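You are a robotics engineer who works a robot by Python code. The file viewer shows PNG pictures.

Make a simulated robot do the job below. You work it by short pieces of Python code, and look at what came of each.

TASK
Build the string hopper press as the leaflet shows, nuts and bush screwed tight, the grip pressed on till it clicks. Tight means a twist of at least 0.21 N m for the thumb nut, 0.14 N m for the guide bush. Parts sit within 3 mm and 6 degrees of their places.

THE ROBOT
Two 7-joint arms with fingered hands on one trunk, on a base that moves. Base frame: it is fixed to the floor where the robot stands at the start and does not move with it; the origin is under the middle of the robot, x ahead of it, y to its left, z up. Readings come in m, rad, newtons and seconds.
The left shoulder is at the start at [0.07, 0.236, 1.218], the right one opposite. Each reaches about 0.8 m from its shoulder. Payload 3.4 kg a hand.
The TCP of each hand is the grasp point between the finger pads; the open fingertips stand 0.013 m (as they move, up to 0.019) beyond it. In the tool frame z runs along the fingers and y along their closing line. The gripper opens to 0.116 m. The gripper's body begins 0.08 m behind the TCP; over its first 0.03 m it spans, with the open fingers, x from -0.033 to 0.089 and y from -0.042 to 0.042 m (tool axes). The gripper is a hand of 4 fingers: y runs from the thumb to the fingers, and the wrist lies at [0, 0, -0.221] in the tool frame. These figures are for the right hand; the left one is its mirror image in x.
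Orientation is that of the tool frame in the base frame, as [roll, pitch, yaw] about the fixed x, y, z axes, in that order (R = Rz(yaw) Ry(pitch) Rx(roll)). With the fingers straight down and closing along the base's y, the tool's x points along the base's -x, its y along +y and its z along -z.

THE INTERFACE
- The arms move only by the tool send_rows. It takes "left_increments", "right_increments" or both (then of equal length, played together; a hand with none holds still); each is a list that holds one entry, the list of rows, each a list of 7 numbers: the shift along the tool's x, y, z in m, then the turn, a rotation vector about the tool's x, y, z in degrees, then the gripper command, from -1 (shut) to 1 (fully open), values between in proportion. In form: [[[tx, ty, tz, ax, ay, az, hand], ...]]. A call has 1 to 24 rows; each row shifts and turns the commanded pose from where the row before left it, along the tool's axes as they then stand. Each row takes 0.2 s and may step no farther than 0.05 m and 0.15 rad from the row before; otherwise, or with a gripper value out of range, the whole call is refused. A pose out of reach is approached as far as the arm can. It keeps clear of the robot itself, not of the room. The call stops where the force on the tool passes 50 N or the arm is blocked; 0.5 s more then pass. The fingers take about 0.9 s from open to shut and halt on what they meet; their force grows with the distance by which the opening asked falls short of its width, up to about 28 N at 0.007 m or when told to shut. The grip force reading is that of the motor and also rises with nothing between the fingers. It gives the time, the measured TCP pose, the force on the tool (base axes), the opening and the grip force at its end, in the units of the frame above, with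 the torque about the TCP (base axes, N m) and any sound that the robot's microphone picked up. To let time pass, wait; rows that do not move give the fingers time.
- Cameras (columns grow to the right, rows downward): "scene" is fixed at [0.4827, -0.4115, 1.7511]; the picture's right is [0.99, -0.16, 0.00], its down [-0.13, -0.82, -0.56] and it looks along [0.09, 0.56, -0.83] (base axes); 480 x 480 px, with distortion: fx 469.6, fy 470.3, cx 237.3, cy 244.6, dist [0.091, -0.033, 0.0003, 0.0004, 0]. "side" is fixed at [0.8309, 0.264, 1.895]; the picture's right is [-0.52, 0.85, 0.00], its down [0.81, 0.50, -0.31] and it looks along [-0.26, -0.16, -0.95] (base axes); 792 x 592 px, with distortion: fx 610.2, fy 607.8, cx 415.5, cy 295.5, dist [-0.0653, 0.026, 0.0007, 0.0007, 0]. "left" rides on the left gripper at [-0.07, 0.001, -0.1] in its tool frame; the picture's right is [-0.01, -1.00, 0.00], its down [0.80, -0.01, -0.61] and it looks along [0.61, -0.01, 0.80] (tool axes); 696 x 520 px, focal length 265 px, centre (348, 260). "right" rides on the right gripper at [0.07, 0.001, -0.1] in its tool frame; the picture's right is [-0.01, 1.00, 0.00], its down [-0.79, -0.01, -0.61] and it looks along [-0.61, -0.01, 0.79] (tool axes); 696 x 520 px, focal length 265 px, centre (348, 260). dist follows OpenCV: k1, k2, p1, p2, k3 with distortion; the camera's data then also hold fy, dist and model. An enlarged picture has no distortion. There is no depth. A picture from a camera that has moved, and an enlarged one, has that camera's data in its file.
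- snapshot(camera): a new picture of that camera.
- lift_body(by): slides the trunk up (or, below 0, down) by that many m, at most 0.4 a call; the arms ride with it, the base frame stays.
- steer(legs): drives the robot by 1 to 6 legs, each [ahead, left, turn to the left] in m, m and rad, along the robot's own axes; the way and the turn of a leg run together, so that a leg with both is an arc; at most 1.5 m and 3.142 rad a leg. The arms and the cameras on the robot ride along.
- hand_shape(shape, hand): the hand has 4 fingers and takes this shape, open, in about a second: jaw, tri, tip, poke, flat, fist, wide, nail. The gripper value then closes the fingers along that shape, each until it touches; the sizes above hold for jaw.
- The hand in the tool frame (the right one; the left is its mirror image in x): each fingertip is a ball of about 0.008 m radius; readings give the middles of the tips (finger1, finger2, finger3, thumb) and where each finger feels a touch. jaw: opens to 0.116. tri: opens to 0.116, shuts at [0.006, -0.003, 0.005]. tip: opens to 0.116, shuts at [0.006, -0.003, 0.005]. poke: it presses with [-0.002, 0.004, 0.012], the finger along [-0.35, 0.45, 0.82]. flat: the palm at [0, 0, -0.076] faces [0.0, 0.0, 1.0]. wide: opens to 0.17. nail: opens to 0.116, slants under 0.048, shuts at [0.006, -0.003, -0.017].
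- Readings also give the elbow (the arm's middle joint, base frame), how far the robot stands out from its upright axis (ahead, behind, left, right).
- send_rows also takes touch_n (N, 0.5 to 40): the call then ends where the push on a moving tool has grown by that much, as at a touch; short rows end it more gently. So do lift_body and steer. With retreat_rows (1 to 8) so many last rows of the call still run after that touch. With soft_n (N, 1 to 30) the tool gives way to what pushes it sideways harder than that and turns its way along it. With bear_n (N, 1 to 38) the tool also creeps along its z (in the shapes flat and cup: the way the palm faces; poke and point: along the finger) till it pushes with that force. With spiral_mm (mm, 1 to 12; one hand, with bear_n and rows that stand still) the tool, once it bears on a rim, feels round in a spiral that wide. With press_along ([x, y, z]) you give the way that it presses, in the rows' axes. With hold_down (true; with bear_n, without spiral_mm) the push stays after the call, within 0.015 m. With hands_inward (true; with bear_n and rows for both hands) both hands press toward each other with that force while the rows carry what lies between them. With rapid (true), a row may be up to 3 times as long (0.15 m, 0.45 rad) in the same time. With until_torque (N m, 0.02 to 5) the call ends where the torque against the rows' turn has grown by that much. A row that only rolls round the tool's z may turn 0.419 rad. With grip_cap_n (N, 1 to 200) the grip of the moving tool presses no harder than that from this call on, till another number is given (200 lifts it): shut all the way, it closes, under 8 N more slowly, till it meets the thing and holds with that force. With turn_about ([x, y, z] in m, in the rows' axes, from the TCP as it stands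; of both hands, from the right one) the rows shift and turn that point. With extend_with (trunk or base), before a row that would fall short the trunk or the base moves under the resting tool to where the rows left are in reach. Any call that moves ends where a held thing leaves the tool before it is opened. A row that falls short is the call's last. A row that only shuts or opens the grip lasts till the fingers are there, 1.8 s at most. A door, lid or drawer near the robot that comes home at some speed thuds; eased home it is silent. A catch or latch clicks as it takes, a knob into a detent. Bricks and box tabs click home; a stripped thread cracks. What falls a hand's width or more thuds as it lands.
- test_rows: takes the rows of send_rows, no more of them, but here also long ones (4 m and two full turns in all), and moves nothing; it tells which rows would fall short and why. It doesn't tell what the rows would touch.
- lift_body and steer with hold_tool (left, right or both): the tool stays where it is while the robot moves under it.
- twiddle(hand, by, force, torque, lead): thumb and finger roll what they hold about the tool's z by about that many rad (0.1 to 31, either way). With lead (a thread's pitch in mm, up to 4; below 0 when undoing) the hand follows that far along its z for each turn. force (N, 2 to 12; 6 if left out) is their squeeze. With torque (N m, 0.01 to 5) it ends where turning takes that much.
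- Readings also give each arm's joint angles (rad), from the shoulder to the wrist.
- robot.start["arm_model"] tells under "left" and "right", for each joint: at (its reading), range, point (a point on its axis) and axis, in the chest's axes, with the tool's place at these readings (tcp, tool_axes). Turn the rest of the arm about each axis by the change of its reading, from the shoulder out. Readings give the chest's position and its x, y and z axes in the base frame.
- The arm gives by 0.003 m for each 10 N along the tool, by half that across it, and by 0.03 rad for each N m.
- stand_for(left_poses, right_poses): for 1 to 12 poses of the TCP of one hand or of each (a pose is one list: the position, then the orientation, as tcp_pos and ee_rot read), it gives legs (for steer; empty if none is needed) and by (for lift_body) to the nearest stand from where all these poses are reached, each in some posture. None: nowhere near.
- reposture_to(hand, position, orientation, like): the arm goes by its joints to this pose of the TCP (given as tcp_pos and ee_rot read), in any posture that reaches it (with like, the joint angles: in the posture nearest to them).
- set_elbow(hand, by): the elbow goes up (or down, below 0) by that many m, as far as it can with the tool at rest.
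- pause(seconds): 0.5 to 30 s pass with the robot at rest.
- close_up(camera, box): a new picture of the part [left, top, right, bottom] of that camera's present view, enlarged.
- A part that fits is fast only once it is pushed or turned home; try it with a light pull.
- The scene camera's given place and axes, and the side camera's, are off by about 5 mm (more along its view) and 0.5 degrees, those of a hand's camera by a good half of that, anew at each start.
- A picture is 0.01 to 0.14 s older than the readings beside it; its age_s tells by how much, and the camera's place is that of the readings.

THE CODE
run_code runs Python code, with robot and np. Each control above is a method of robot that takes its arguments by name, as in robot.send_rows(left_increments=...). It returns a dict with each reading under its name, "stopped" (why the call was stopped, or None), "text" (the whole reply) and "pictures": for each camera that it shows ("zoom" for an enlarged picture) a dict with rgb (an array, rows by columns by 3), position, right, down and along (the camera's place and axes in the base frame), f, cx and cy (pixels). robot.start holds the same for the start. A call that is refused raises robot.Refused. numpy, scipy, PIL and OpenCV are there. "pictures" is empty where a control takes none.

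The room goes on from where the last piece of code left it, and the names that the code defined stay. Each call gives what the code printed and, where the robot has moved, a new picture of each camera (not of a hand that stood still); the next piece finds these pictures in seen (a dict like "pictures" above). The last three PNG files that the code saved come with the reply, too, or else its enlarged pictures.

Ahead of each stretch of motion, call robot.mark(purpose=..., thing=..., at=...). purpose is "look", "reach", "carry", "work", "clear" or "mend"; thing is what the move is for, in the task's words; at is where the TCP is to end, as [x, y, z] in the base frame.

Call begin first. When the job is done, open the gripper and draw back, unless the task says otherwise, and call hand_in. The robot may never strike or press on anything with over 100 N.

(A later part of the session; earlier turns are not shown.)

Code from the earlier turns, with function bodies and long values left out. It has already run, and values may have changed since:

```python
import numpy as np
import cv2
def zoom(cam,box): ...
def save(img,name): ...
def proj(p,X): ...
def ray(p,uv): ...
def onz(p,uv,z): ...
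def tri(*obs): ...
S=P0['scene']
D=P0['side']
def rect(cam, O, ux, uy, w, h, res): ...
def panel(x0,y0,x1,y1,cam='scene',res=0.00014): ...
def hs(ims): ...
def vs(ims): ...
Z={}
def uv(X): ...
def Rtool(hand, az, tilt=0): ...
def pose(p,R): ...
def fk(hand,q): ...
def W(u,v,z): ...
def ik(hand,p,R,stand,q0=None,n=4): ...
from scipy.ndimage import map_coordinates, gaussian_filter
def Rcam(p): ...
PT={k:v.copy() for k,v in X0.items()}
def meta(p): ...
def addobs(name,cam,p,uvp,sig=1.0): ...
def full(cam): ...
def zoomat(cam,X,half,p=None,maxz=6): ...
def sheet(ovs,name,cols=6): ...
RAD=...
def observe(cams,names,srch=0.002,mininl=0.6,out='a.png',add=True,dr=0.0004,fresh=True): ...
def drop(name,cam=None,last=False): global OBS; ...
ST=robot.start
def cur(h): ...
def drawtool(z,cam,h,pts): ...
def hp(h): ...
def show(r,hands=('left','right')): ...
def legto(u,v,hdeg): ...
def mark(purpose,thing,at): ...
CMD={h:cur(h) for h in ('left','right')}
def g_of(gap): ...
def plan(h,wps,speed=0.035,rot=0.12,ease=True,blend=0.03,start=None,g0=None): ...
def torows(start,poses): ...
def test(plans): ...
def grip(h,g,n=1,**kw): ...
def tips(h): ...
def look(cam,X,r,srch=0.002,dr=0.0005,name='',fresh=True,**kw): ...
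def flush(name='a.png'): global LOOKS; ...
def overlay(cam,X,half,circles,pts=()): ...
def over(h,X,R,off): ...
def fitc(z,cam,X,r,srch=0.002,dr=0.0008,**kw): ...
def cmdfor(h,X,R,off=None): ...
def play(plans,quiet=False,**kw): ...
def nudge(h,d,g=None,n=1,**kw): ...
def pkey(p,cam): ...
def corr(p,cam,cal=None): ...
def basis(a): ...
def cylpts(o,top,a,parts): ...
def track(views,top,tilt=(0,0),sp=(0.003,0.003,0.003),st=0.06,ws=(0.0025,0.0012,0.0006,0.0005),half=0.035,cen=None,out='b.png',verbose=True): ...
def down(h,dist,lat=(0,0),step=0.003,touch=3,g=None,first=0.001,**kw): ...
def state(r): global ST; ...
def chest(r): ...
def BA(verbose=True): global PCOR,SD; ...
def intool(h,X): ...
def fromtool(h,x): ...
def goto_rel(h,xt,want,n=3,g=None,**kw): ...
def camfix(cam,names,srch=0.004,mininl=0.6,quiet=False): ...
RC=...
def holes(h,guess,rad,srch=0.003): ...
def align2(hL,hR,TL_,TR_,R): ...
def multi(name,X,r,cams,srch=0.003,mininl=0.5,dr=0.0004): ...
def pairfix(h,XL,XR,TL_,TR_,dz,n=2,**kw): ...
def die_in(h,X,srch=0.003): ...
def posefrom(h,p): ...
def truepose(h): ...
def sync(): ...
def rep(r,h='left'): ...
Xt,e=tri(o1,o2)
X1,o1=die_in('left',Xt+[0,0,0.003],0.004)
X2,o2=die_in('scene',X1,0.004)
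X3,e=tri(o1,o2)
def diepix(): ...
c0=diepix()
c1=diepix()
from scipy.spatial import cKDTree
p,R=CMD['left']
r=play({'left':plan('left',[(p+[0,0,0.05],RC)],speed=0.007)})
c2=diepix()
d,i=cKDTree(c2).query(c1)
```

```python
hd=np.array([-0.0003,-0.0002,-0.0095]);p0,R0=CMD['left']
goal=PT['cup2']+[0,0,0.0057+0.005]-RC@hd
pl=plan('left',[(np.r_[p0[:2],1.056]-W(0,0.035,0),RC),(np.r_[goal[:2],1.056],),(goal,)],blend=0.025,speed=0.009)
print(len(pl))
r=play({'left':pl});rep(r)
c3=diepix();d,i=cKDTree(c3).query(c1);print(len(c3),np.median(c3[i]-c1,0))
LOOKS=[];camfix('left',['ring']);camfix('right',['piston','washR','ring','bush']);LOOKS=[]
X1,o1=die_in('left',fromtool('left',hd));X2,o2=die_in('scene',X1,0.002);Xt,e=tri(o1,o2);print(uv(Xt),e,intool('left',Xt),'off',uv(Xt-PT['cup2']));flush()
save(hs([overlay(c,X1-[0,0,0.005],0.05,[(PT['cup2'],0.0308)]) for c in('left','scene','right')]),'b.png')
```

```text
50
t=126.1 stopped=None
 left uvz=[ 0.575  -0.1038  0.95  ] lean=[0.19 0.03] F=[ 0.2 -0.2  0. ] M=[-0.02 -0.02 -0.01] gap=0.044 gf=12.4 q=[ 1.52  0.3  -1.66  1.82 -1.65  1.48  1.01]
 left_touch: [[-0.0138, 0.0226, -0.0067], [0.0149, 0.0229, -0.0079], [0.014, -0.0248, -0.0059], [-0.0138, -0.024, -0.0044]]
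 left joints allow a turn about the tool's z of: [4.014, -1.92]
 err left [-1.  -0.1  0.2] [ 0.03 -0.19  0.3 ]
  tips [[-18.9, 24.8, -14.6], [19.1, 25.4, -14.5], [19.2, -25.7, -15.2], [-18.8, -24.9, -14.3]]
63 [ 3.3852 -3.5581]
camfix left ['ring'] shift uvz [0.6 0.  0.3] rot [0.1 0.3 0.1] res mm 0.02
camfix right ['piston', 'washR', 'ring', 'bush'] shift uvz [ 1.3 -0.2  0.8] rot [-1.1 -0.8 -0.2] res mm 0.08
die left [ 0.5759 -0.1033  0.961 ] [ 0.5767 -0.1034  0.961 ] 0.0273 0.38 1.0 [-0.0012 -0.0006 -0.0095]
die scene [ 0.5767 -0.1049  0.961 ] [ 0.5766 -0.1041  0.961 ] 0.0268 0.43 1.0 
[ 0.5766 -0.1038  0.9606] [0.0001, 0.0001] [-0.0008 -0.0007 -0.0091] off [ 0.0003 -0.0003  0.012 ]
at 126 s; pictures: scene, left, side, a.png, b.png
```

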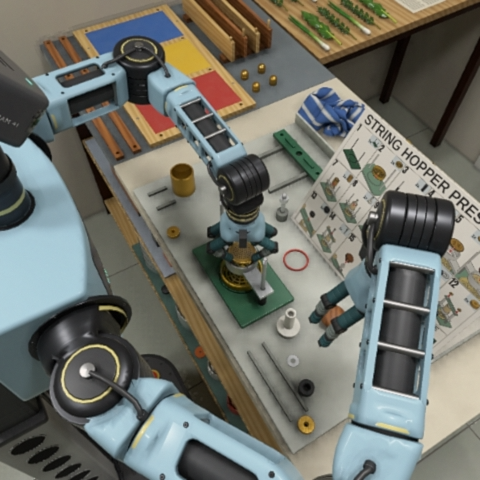

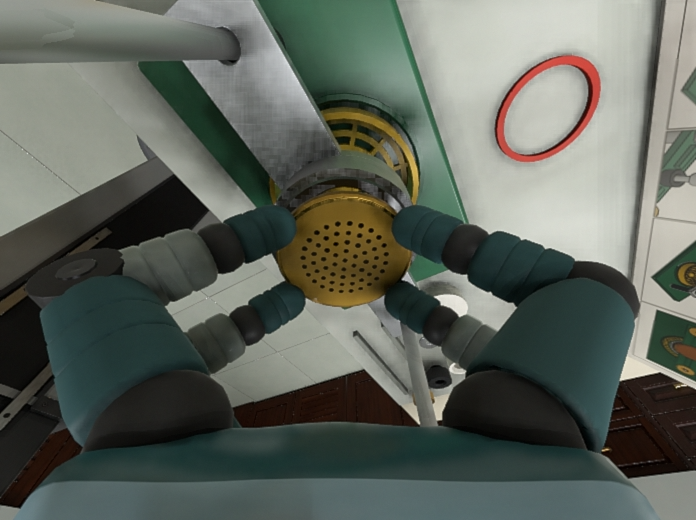

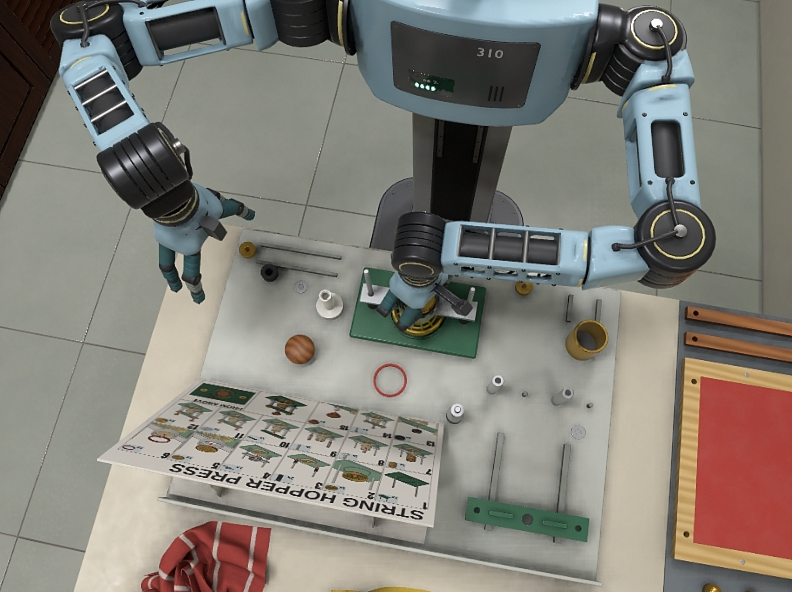

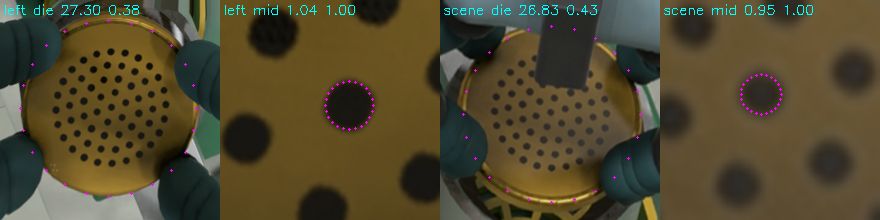

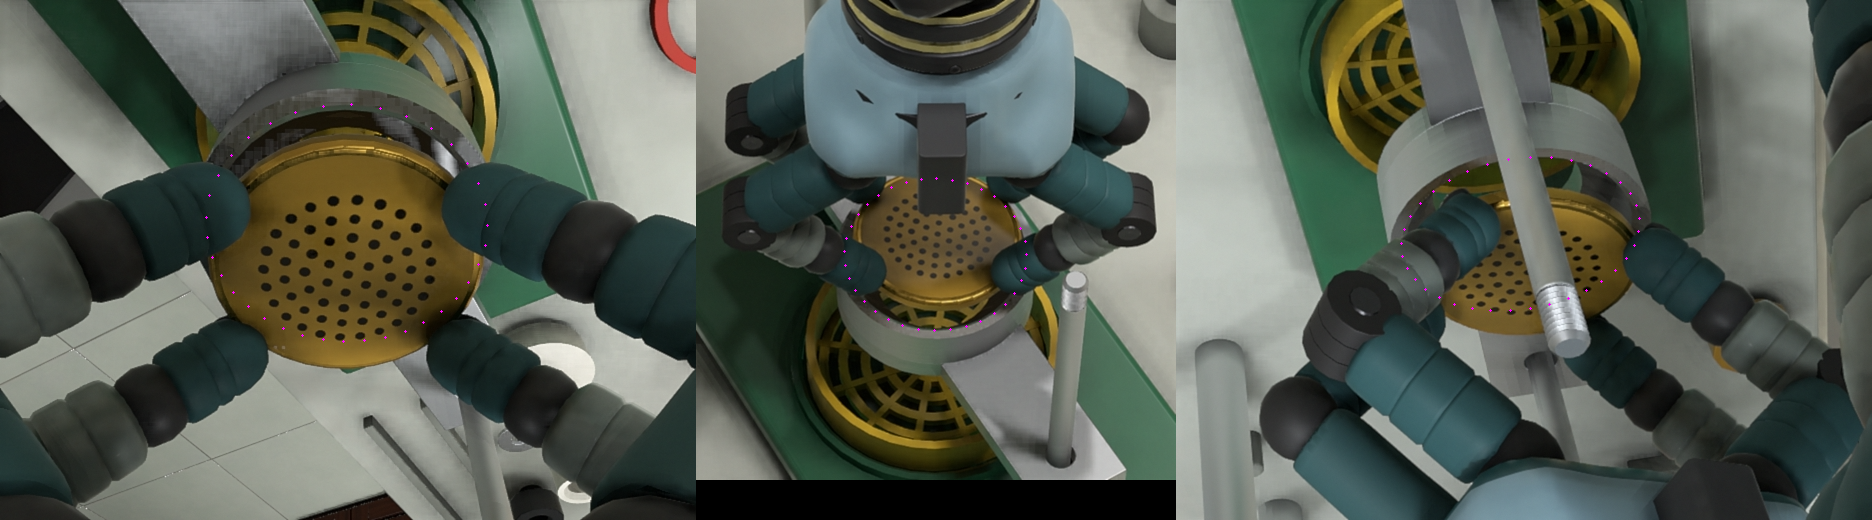

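```python
p,R=CMD['left'];p=p+W(-0.0002,0.0002,0)
r=play({'left':[(p-[0,0,d],R,-1) for d in (0.002,0.0045,0.0062,0.007)]},touch_n=2)
X1,o1=die_in('left',Xt-[0,0,0.007],0.002);X2,o2=die_in('scene',X1,0.002);Xt,e=tri(o1,o2);print('off',uv(Xt-PT['cup2']))
if np.linalg.norm((Xt-PT['cup2'])[:2])<0.0018:
    mark('clear','die',CMD['left'][0]+[0,0,0.11])
    r=grip('left',g_of(0.049));rep(r)
    r=nudge('left',[0,0,0.012],n=2,quiet=True)
    LOOKS=[];g=PT['cup2']-[0,0,0.011]
    X1,o1=die_in('left',g,0.003);X2,o2=die_in('scene',X1,0.002);Xt,e=tri(o1,o2);print('off',uv(Xt-PT['cup2']),e);flush()
    save(hs([overlay(c,PT['cup2'],0.05,[]) for c in('left','scene','right')]),'b.png')
```

```text
t=127.3 stopped=None
 left uvz=[ 0.574  -0.1038  0.9431] lean=[0.19 0.03] F=[ 0.2  0.  -0.2] M=[ 0.   -0.04  0.04] gap=0.0441 gf=11.5 q=[ 1.5   0.3  -1.67  1.82 -1.67  1.47  1.01]
 left_touch: [[-0.0127, 0.023, -0.0053], [0.0148, 0.0222, -0.0075], [0.0131, -0.025, -0.0063], [-0.0148, -0.024, -0.0049]]
 left joints allow a turn about the tool's z of: [4.014, -1.92]
 err left [-0.8  0.2 -1.1] [ 0.01  0.09 -0.1 ]
die left [ 0.575  -0.1029  0.9536] [ 0.5762 -0.1029  0.9536] 0.0269 0.51 1.0 [-0.0018 -0.0006 -0.0103]
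die scene [ 0.5743 -0.104   0.9536] [ 0.5755 -0.1047  0.9536] 0.0269 0.36 1.0 
off [-0.0005 -0.0004  0.0036]
t=128.2 stopped=None
 left uvz=[ 0.5742 -0.1045  0.9438] lean=[ 0.24 -0.  ] F=[-0.2  1.1  2.5] M=[-0.05 -0.07  0.01] gap=0.0478 gf=0.0 q=[ 1.51  0.3  -1.67  1.82 -1.67  1.47  1.01]
 left_mean force: [-0.12, 0.76, 1.3]
 left_touch: [-, [0.0198, 0.0254, -0.0046], [0.0197, -0.0268, -0.0048], [-0.0207, -0.0263, -0.0037]]
 right_mean force: [-0.19, 0.09, 0.12]
 left joints allow a turn about the tool's z of: [4.014, -1.92]
 err left [-0.6 -0.3  0.5] [-0.11 -0.04 -0.07]
  tips [[-17.8, 25.7, -14.0], [18.9, 25.6, -13.4], [19.1, -26.7, -12.6], [-18.5, -27.1, -12.6]]
die left [ 0.5754 -0.104   0.9376] [ 0.5754 -0.1048  0.9376] 0.0274 0.5 1.0 [-0.0004 -0.0008  0.0175]
die scene [ 0.5764 -0.1041  0.9376] [ 0.5761 -0.1043  0.9376] 0.0268 0.42 1.0 
off [-0.0005 -0.0011 -0.0103] [0.0002, 0.0002]
at 129 s; pictures: scene, left, side, a.png, b.png
```

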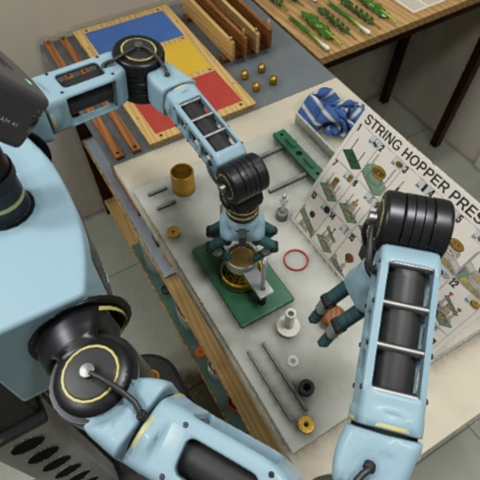

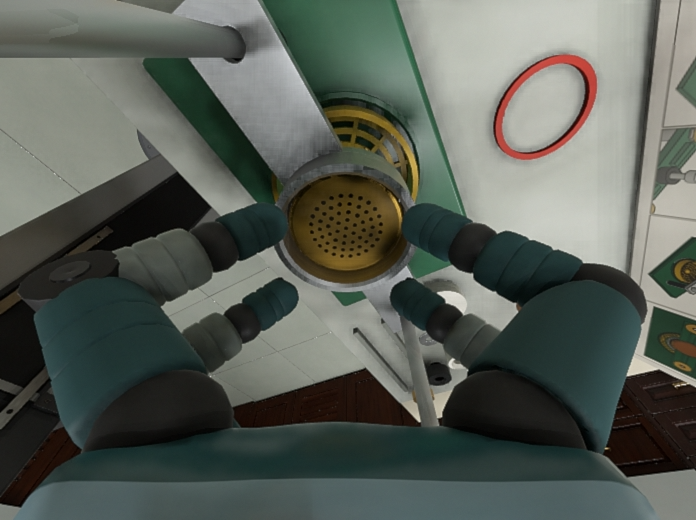

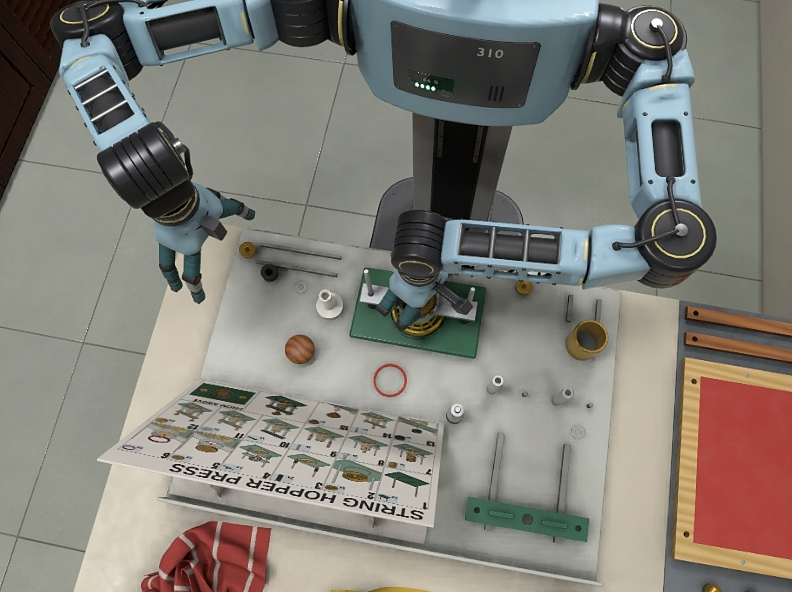

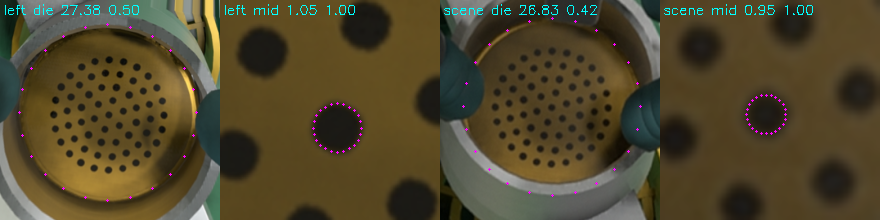

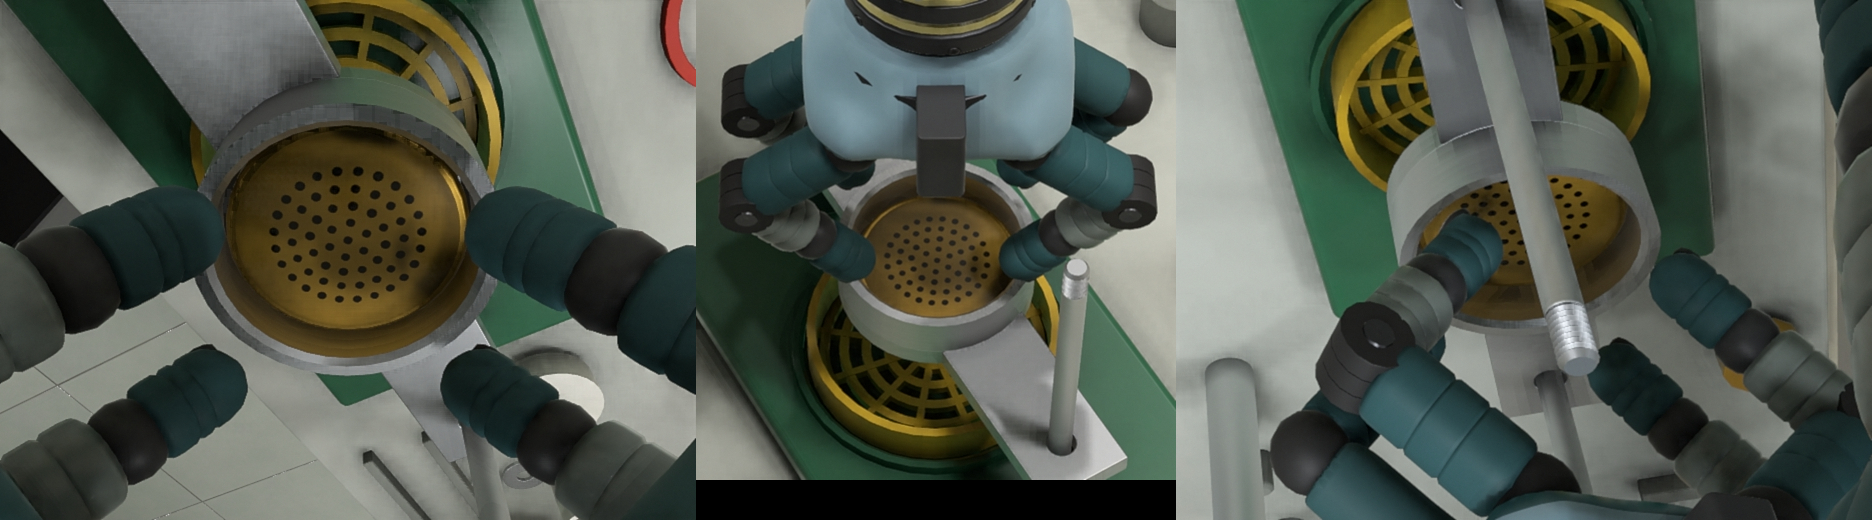

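```python
PT['die2']=Xt.copy();RAD['die2']=0.001
b1=tri((corr(Z['d6'],'side'),(533,461)),(corr(Z['s5'],'scene'),(277,172)));t1=tri((corr(D,'side'),(436,526)),(corr(S,'scene'),(365,104)));b2=tri((corr(D,'side'),(197,383)),(corr(S,'scene'),(417,367)))
for q in(b1,t1,b2): print(uv(q[0]),q[1])
def leaf_u(z): return uv(b1[0])[0]+(z-b1[0][2])*(uv(t1[0])[0]-uv(b1[0])[0])/(t1[0][2]-b1[0][2])
print([round(leaf_u(z),3) for z in(0.865,0.9,0.94,0.96,1.0,1.05,1.1)],uv(PT['ring']),uv(PT['spindle']))
RR=Rtool('left',25);t=np.r_[PT['ring'][:2],0.869]
p=CMD['left'][0]
pl=plan('left',[(np.r_[p[:2],1.055],RC,g_of(0.057)),(np.r_[t[:2],1.04]-W(0.02,0,0),Rtool('left',45)),(t+[0,0,0.08],RR),(t,)],blend=0.025,speed=0.03)
test({'left':pl})
```

```text
[ 0.7564 -0.0277  0.8659] [0.0011, 0.0011]
[ 0.9051 -0.023   1.1308] [0.0011, 0.0011]
[ 0.7652 -0.4473  0.8668] [0.0036, 0.0036]
[np.float64(0.756), np.float64(0.776), np.float64(0.798), np.float64(0.809), np.float64(0.832), np.float64(0.86), np.float64(0.888)] [ 0.7019 -0.1291  0.8663] [ 0.7407 -0.0125  0.9464]
left (15 rows): every row is in reach
left fingertips at the last pose, as now bent (base frame): [[0.693, 0.169, 0.881], [0.666, 0.142, 0.881], [0.708, 0.102, 0.88], [0.734, 0.13, 0.881]]
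at 129 s; pictures: scene, side
```

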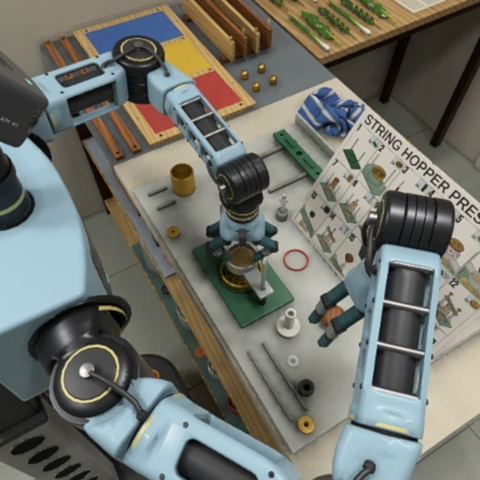

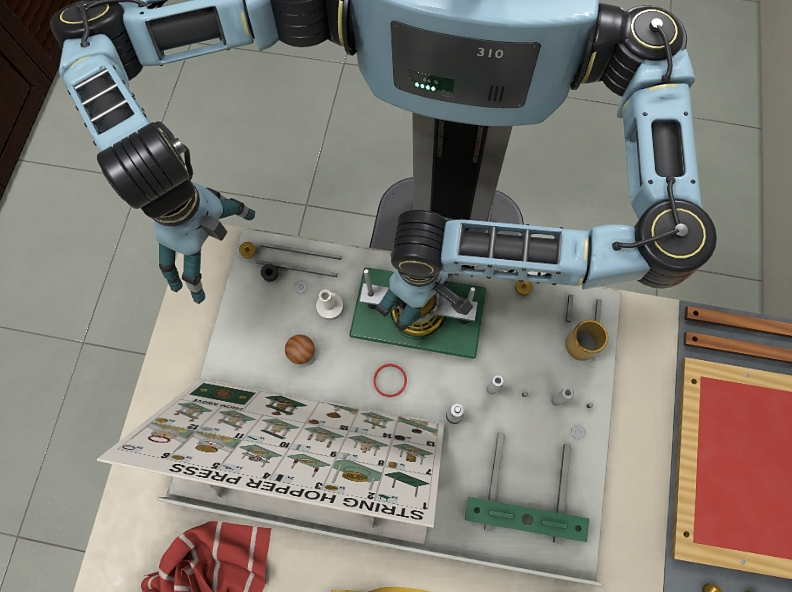

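```python
RR=Rtool('left',22);mark('reach','red ring',np.r_[PT['ring'][:2],0.856])
pl=plan('left',[(np.r_[p[:2],1.055],RC,g_of(0.058)),(np.r_[t[:2],1.04]-W(0.02,0,0),Rtool('left',45)),(t+[0,0,0.08],RR),(t+[0,0,0.002],)],blend=0.025,speed=0.03)
r=play({'left':pl});rep(r)
LOOKS=[]
def ring_in(h,X,cams=('scene',),srch=0.003):
    X1,rr,inl,o=look(h,X,0.0243,name='ring',srch=srch);ob=[o];print('ring',uv(X1),round(rr,4),round(inl,2),intool(h,X1))
    for c in cams:
        X2,rr,inl,o=look(c,X1,0.0243,name='ring',srch=0.002);print('  ',c,uv(X2),round(rr,4),round(inl,2))
        if inl>0.45: ob.append(o)
    if len(ob)>1: X1,e=tri(*ob);print('  tri',uv(X1),e,intool(h,X1))
    return X1
XG=ring_in('left',PT['ring'],('scene','right'));flush()
observe(['side'],['die2','cup2'],srch=0.0012,add=False,out=None)
save(hs([overlay('side',PT['cup2'],0.04,[]),overlay('scene',PT['cup2'],0.04,[])]),'b.png')
```

```text
t=132.7 stopped=None
 left uvz=[ 0.7023 -0.1253  0.8691] lean=[-0.25 -0.  ] F=[ 0.2 -0.2  0.6] M=[ 0.02 -0.01  0.03] gap=0.0576 gf=0.1 q=[ 1.36  0.01 -1.7   1.02 -1.68  1.35 -0.14]
 left joints allow a turn about the tool's z of: [2.793, -3.142]
 err left [ 0.4  3.9 -1.9] [-0.    0.25 -0.03]
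  tips [[-18.9, 37.7, -7.4], [19.2, 36.3, -9.2], [19.3, -36.7, -7.1], [-18.9, -36.4, -6.3]]
ring [ 0.7029 -0.1297  0.8663] 0.0242 0.98 [ 0.0012 -0.0022  0.0033]
   scene [ 0.7019 -0.129   0.8663] 0.0244 0.84
   right [ 0.6998 -0.1302  0.8663] 0.0244 0.57
  tri [ 0.7014 -0.1293  0.8654] [0.001, 0.0009, 0.0013] [ 0.0024 -0.0013  0.0042]
side die2 [0.44 0.08] 1.02 1.0 
side cup2 [-0.03 -0.13] 30.77 0.76
at 133 s; pictures: scene, left, side, a.png, b.png
```

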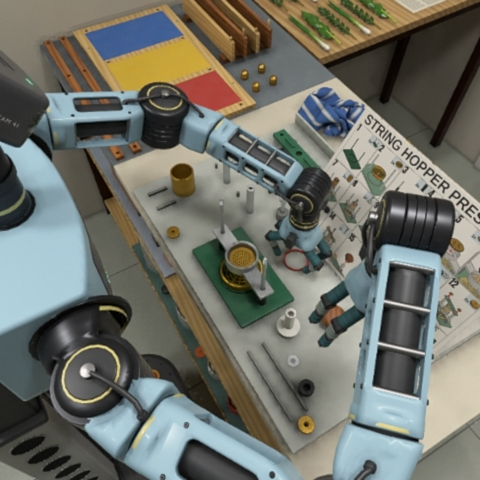

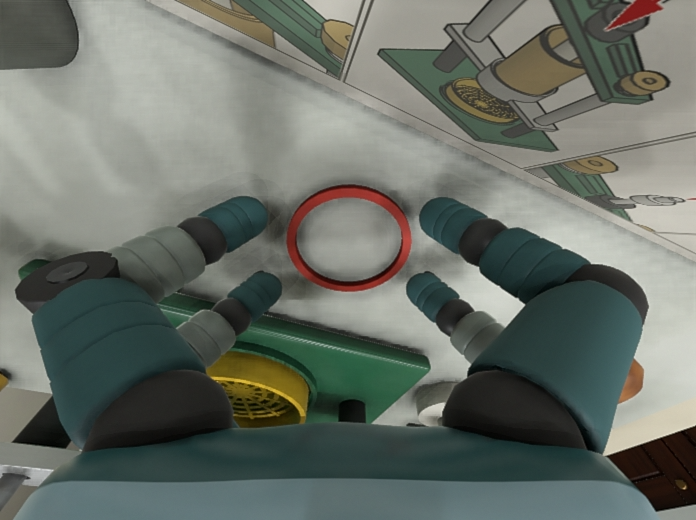

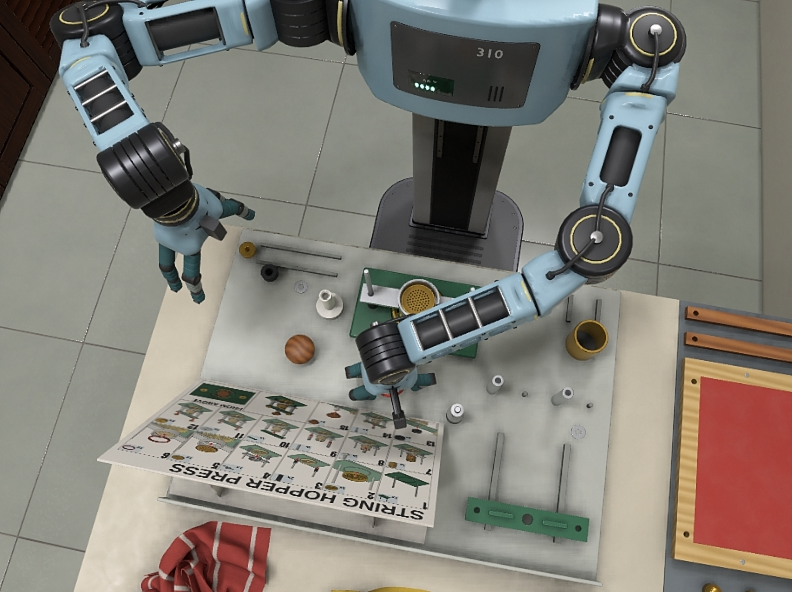

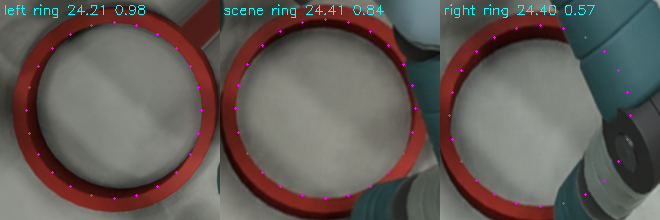

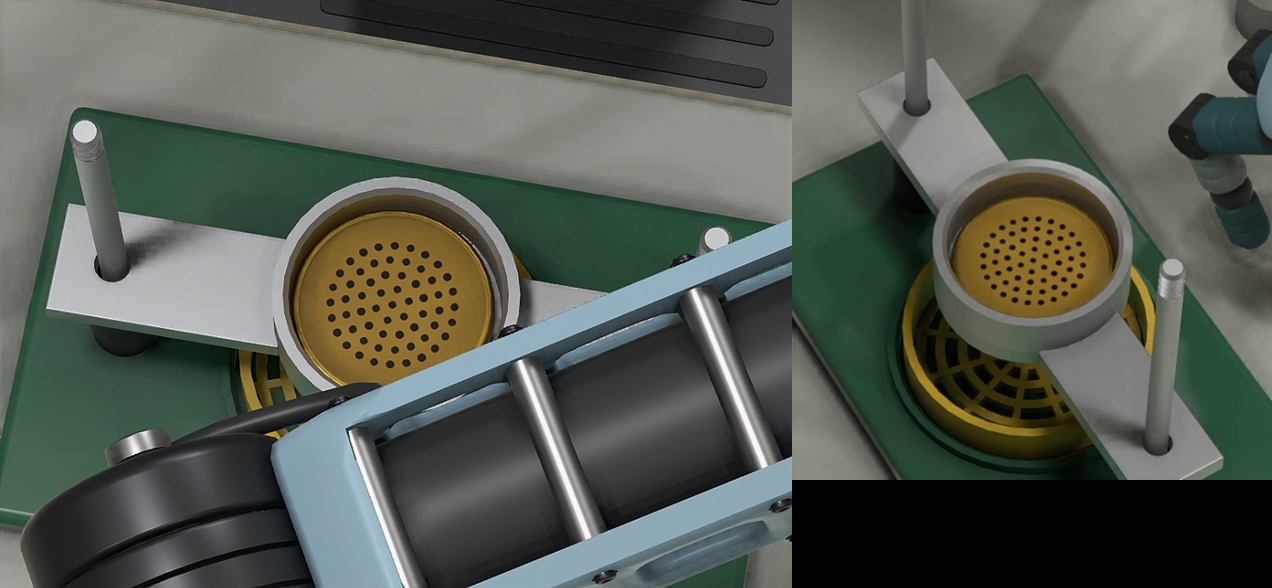

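```python
def armclear(h,X,dz=0):
    p,R=CMD[h];w=p-R[:,2]*0.221+[0,0,dz];e=np.array(ST[h+'_elbow'])+[0,0,dz*0.6];d=w-e;s=np.clip((X-e)@d/(d@d),0,1);return np.linalg.norm(e+s*d-X)
print(uv(np.array(ST['left_elbow'])),armclear('left',PT['rodL']),armclear('left',PT['rodL'],-0.015))
if armclear('left',PT['rodL'],-0.015)>0.06:
    xt=np.array([0.0015,-0.002,0]);p,R=CMD['left'];p=p+R@(xt*0.85)
    play({'left':[(p-[0,0,0.003],R,g_of(0.058)),(p-[0,0,0.006],R,g_of(0.0545)),(p-[0,0,0.0085],R,g_of(0.051))]},quiet=True,grip_cap_n=12)
    r=grip('left',g_of(0.051),n=4,bear_n=4);rep(r)
    LOOKS=[];XG=ring_in('left',PT['ring']);flush()
```

```text
[0.5295 0.1186 1.1607] 0.0969168106409996 0.08652555146555453
t=134.8 stopped=None
 left uvz=[ 0.7009 -0.1302  0.8597] lean=[-0.14  0.04] F=[-0.4 -0.4  4.5] M=[-0.02  0.02  0.  ] gap=0.0507 gf=0.1 q=[ 1.35 -0.01 -1.7   1.   -1.69  1.34 -0.15]
 left_mean force: [0.06, -0.57, 1.22]
 left_touch: [[-0.0196, 0.0311, -0.0016], [0.0162, 0.0302, -0.0026], [0.0181, -0.032, -0.002], -]
 right_mean force: [0.22, 0.06, -0.32]
 left joints allow a turn about the tool's z of: [2.793, -3.142]
 err left [-0.2 -1.4 -3. ] [ 0.04 -0.01 -0.06]
  tips [[-19.2, 30.8, -11.1], [19.3, 31.2, -12.3], [19.7, -31.0, -11.3], [-18.6, -30.4, -12.3]]
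ring [ 0.7013 -0.1287  0.8663] 0.0245 0.89 [-0.0006  0.0001 -0.0052]
   scene [ 0.7018 -0.129   0.8663] 0.0244 0.65
  tri [ 0.7016 -0.1288  0.8665] [0.0003, 0.0003] [-0.0008 -0.0001 -0.0054]
at 135 s; pictures: scene, left, side, a.png
```

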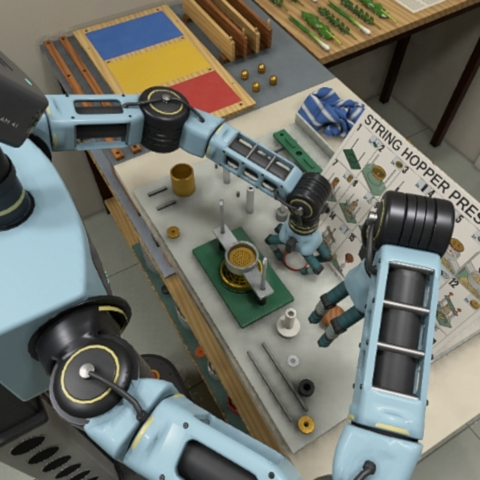

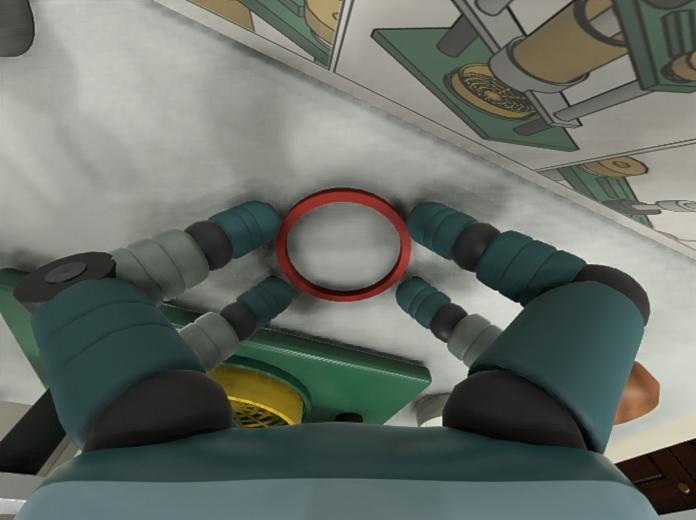

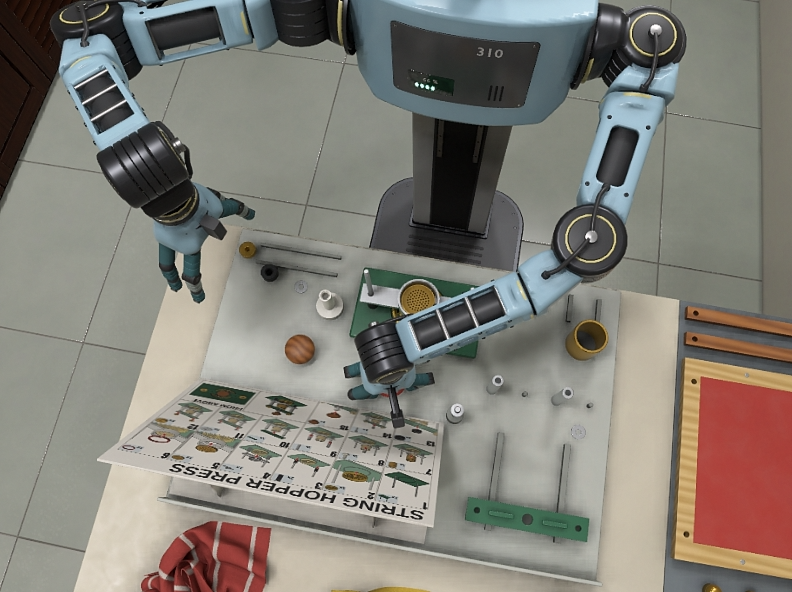

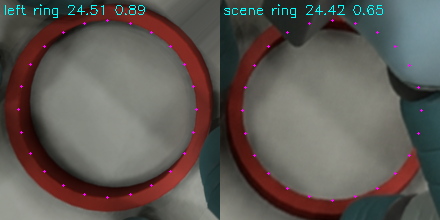

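```python
p,R=CMD['left']
r=play({'left':[(p-[0,0,0.0017],R,g_of(0.0475)),(p-[0,0,0.0034],R,g_of(0.044)),(p-[0,0,0.0034],R,g_of(0.044))]});rep(r)
r=grip('left',g_of(0.044),n=2,bear_n=7);rep(r)
r=grip('left',-1,n=4,bear_n=7,grip_cap_n=9);rep(r)
p,R=CMD['left']
mark('carry','red ring',PT['cup2']-[0,0,0.005])
r=play({'left':[(p+[0,0,d],R,-1) for d in (0.002,0.004,0.006,0.009,0.009,0.009,0.009)]});rep(r)
LOOKS=[];XG=ring_in('left',PT['ring']+[0,0,0.004],srch=0.004);flush()
```

```text
t=136.0 stopped=None
 left uvz=[ 0.7017 -0.1289  0.8561] lean=[-0.29  0.1 ] F=[-1.1  0.7  6.7] M=[0.01 0.02 0.02] gap=0.0432 gf=4.3 q=[ 1.34 -0.02 -1.71  0.98 -1.69  1.33 -0.15]
 left_touch: [[-0.015, 0.0235, -0.0078], [0.0146, 0.0244, -0.008], [0.015, -0.0236, -0.0078], [-0.0152, -0.0241, -0.0084]]
 left joints allow a turn about the tool's z of: [2.793, -3.142]
 err left [ 0.9  0.1 -1.6] [ 0.17  0.23 -0.01]
  tips [[-19.2, 25.2, -15.5], [19.4, 26.1, -15.3], [19.5, -25.9, -15.0], [-18.7, -26.2, -14.7]]
t=137.0 stopped=None
 left uvz=[ 0.7005 -0.1295  0.8562] lean=[-0.14  0.04] F=[ 0.3 -0.1  4.7] M=[-0.03  0.    0.07] gap=0.0413 gf=0.6 q=[ 1.34 -0.02 -1.71  0.98 -1.69  1.33 -0.15]
 left_mean force: [-0.82, 0.06, 6.26]
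 left_touch: [[-0.0157, 0.0229, -0.0104], [0.0162, 0.0237, -0.01], [0.016, -0.0234, -0.0101], [-0.0173, -0.0232, -0.0088]]
 right_mean force: [-0.09, -0.02, -0.13]
 left joints allow a turn about the tool's z of: [2.793, -3.142]
 err left [ 0.2 -0.6 -0.5] [ 0.06 -0.01 -0.04]
  tips [[-19.2, 26.9, -15.4], [18.8, 25.8, -15.9], [18.9, -27.3, -14.5], [-18.7, -26.2, -14.7]]
t=138.3 stopped=None
 left uvz=[ 0.7005 -0.1294  0.8559] lean=[-0.18  0.15] F=[ 1.5 -0.3  5.3] M=[0.   0.03 0.02] gap=0.038 gf=9.5 q=[ 1.34 -0.02 -1.71  0.98 -1.69  1.33 -0.15]
 left_mean force: [0.99, -0.04, 6.31]
 left_touch: [[-0.0151, 0.0244, -0.0079], [0.0153, 0.0244, -0.0082], [0.0151, -0.0233, -0.0072], [-0.015, -0.0236, -0.0085]]
 right_mean force: [0.19, -0.65, 0.0]
 left joints allow a turn about the tool's z of: [2.793, -3.142]
 err left [-1.2  0.5 -1. ] [ 0.29  0.08 -0.02]
  tips [[-19.2, 25.5, -15.9], [18.8, 25.8, -15.9], [19.3, -26.2, -16.0], [-19.2, -25.8, -16.1]]
t=139.8 stopped=None
 left uvz=[ 0.7027 -0.1281  0.8604] lean=[-0.25 -0.  ] F=[0.4 0.8 0.6] M=[-0.01  0.03  0.  ] gap=0.0381 gf=9.2 q=[ 1.35 -0.01 -1.7   1.   -1.69  1.34 -0.15]
 left_mean force: [0.18, 0.08, 0.06]
 left_touch: [[-0.0139, 0.0239, -0.008], [0.0151, 0.0242, -0.0083], [0.0155, -0.0237, -0.0076], [-0.014, -0.0235, -0.0082]]
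 right_mean force: [-0.14, 0.21, 0.45]
 left joints allow a turn about the tool's z of: [2.793, -3.142]
 err left [ 1.1  1.7 -5.1] [ 0.1   0.09 -0.14]
  tips [[-19.2, 25.5, -15.9], [18.8, 25.8, -15.9], [19.3, -26.2, -16.0], [-19.2, -25.8, -16.1]]
ring [ 0.7021 -0.1306  0.8703] 0.0245 0.79 [-0.0004  0.0001 -0.0092]
   scene [ 0.7016 -0.1291  0.8703] 0.0237 0.42
at 140 s; pictures: scene, left, side, a.png
```

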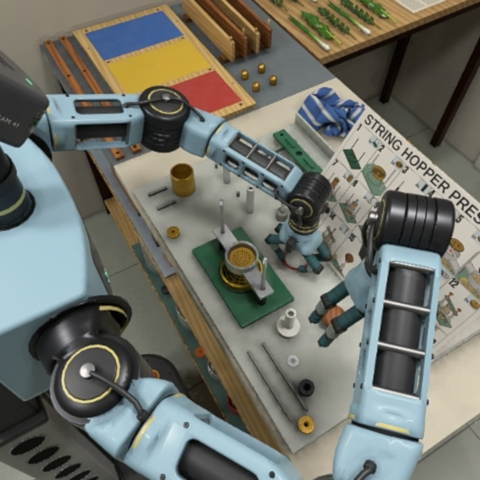

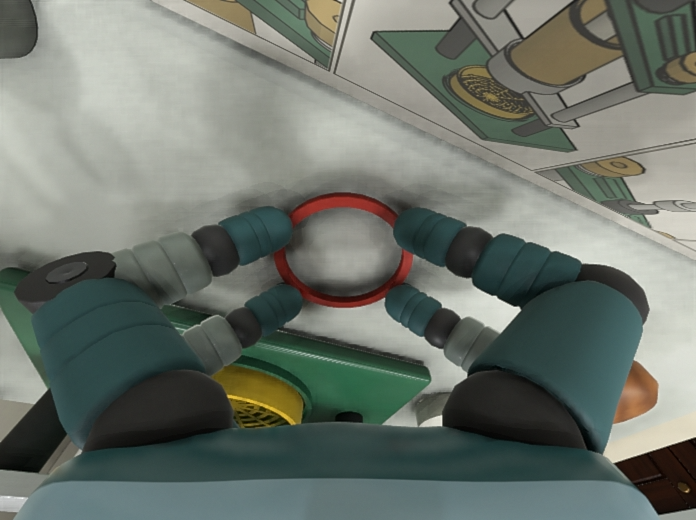

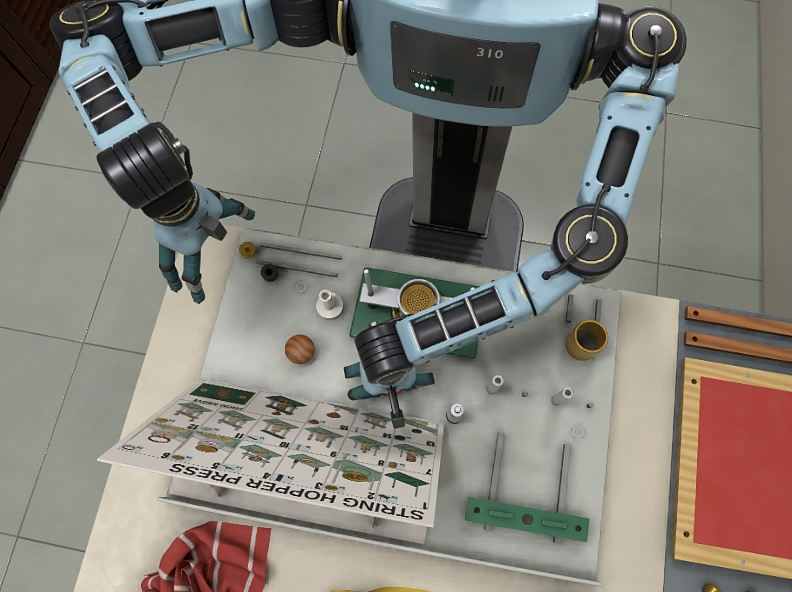

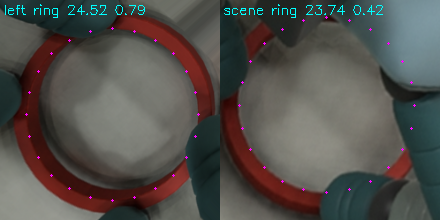

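```python
hr=np.array([0,0.0001,-0.0098]);p0,R0=CMD['left']
goal=PT['cup2']+[0,0,0.004+0.005]-RC@hr
pl=plan('left',[(p0+[0,0,0.04],R0),(W(0.685,-0.1035,0.963),RC),(np.r_[goal[:2],0.961],),(goal,)],blend=0.02,speed=0.009,rot=0.07)
print(len(pl))
r=play({'left':pl});rep(r)
RAD.pop('ring',None)
LOOKS=[];camfix('right',['piston','washR','bush','rodR']);LOOKS=[]
XG=ring_in('left',fromtool('left',hr),('scene','right'));print('off',uv(XG-PT['cup2']));flush()
save(hs([overlay(c,XG-[0,0,0.005],0.05,[(PT['cup2'],0.0308)]) for c in('left','scene','right')]),'b.png')
```

```text
30
t=146.7 stopped=None
 left uvz=[ 0.5756 -0.1028  0.9475] lean=[0.04 0.24] F=[-0.4 -0.8  0.6] M=[-0.01  0.01  0.  ] gap=0.038 gf=9.1 q=[ 1.49  0.31 -1.64  1.81 -1.67  1.5   0.99]
 left_touch: [[-0.0137, 0.0239, -0.0087], [0.0142, 0.0251, -0.0068], [0.0134, -0.0241, -0.0085], [-0.0133, -0.0229, -0.0082]]
 left joints allow a turn about the tool's z of: [3.84, -2.094]
 err left [-0.8  0.7 -0.3] [ 0.24 -0.04 -0.39]
  tips [[-19.2, 25.5, -15.9], [18.8, 25.8, -15.9], [19.3, -26.2, -16.0], [-18.8, -24.8, -16.3]]
camfix right ['piston', 'washR', 'bush', 'rodR'] shift uvz [ 1.3 -0.7 -0.5] rot [ 0.4 -0.8 -0.4] res mm 0.1
ring [ 0.5771 -0.102   0.9585] 0.0241 0.72 [-0.0012 -0.0001 -0.0098]
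   scene [ 0.5765 -0.1026  0.9585] 0.0236 0.42
   right [ 0.5768 -0.1014  0.9585] 0.0246 0.51
  tri [ 0.577  -0.1019  0.9587] [0.0002, 0.0002] [-0.0012  0.0001 -0.0101]
off [0.0007 0.0016 0.0101]
at 147 s; pictures: scene, left, side, a.png, b.png
```

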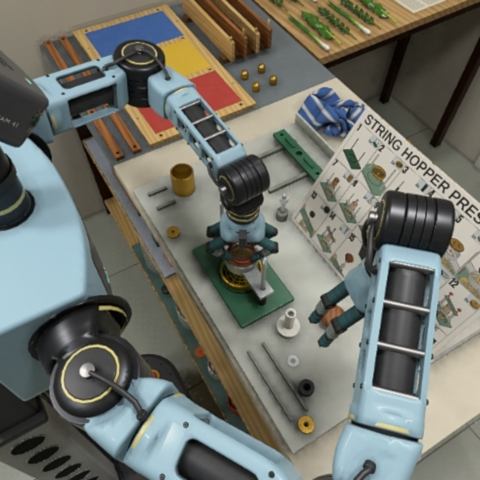

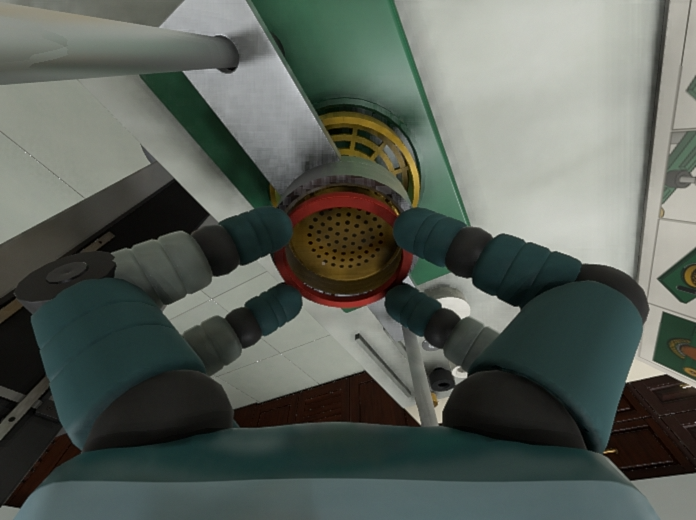

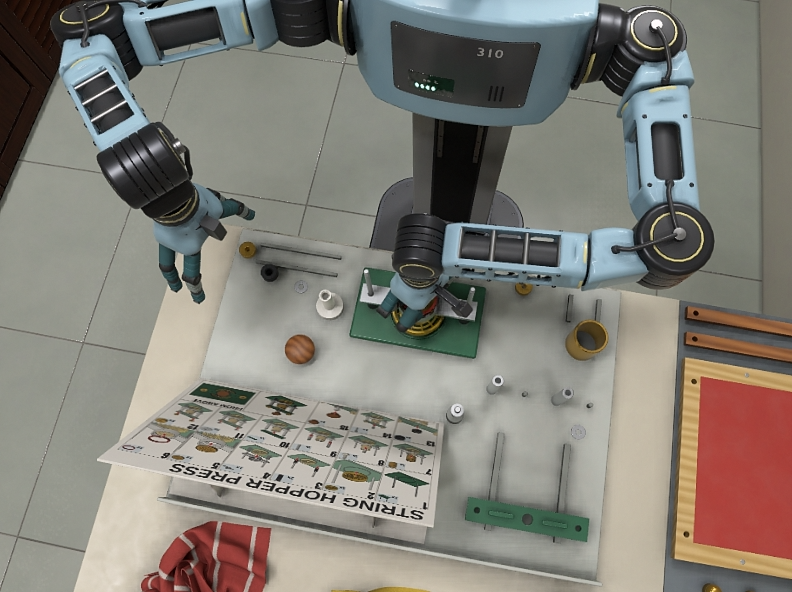

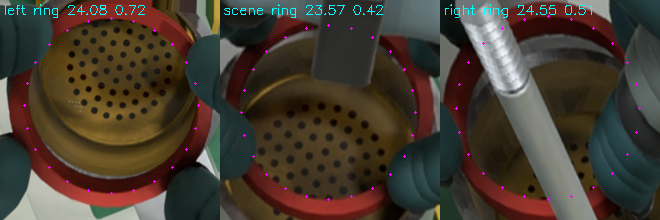

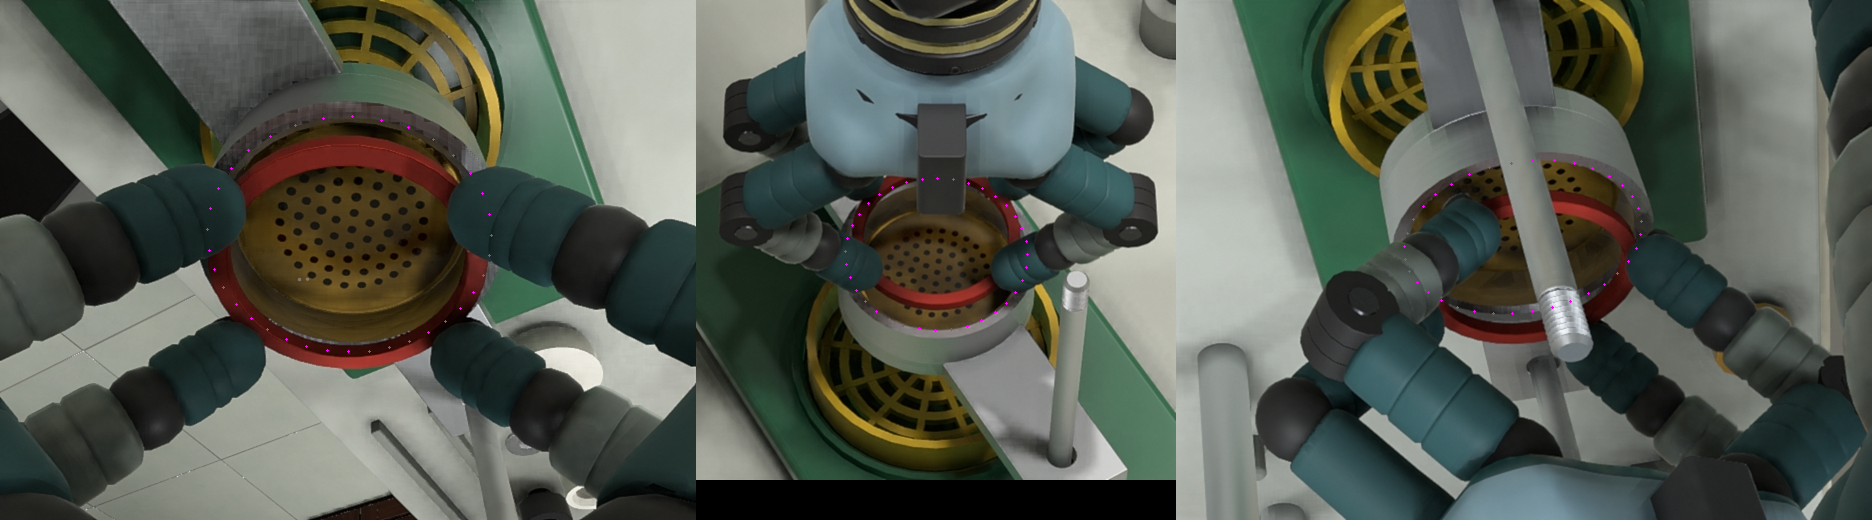

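```python
p,R=CMD['left'];p=p+W(-0.0004,-0.0011,0)
r=play({'left':[(p-[0,0,d],R,-1) for d in (0.002,0.004,0.0058,0.0068)]},touch_n=2)
LOOKS=[];camfix('right',['piston','washR','bush','rodR']);camfix('left',['die2'],srch=0.0018);LOOKS=[]
XG=ring_in('left',XG-[0,0,0.007],('scene','right'));print('off',uv(XG-PT['cup2']));flush()
save(hs([overlay(c,XG-[0,0,0.002],0.045,[]) for c in('left','scene','right')]),'b.png')
```

```text
t=147.8 stopped=None
 left uvz=[ 0.5764 -0.1025  0.9426] lean=[0.1  0.21] F=[-0.1  0.3  1. ] M=[ 0.    0.03 -0.02] gap=0.038 gf=9.0 q=[ 1.48  0.3  -1.65  1.81 -1.69  1.49  0.99]
 left_touch: [[-0.0136, 0.0239, -0.0068], [0.0149, 0.0246, -0.0068], [0.0151, -0.0253, -0.0071], [-0.0138, -0.0244, -0.0078]]
 left joints allow a turn about the tool's z of: [3.84, -2.094]
 err left [0.3 1.6 0.7] [ 0.07  0.05 -0.1 ]
camfix right ['piston', 'washR', 'bush', 'rodR'] shift uvz [ 1.3 -0.7 -0.5] rot [ 0.4 -0.8 -0.2] res mm 0.1
camfix left ['die2'] shift uvz [-1.1 -0.9  1. ] rot [-0.2 -0.1 -0. ] res mm 0.03
ring [ 0.5766 -0.1032  0.9517] 0.0243 0.74 [-0.0007 -0.     -0.0092]
   scene [ 0.577  -0.1027  0.9517] 0.0244 0.54
   right [ 0.577  -0.1025  0.9517] 0.0245 0.5
  tri [ 0.5769 -0.1029  0.9521] [0.0001, 0.0, 0.0001] [-0.001  -0.0002 -0.0095]
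off [0.0006 0.0006 0.0035]
at 148 s; pictures: scene, left, side, a.png, b.png
```

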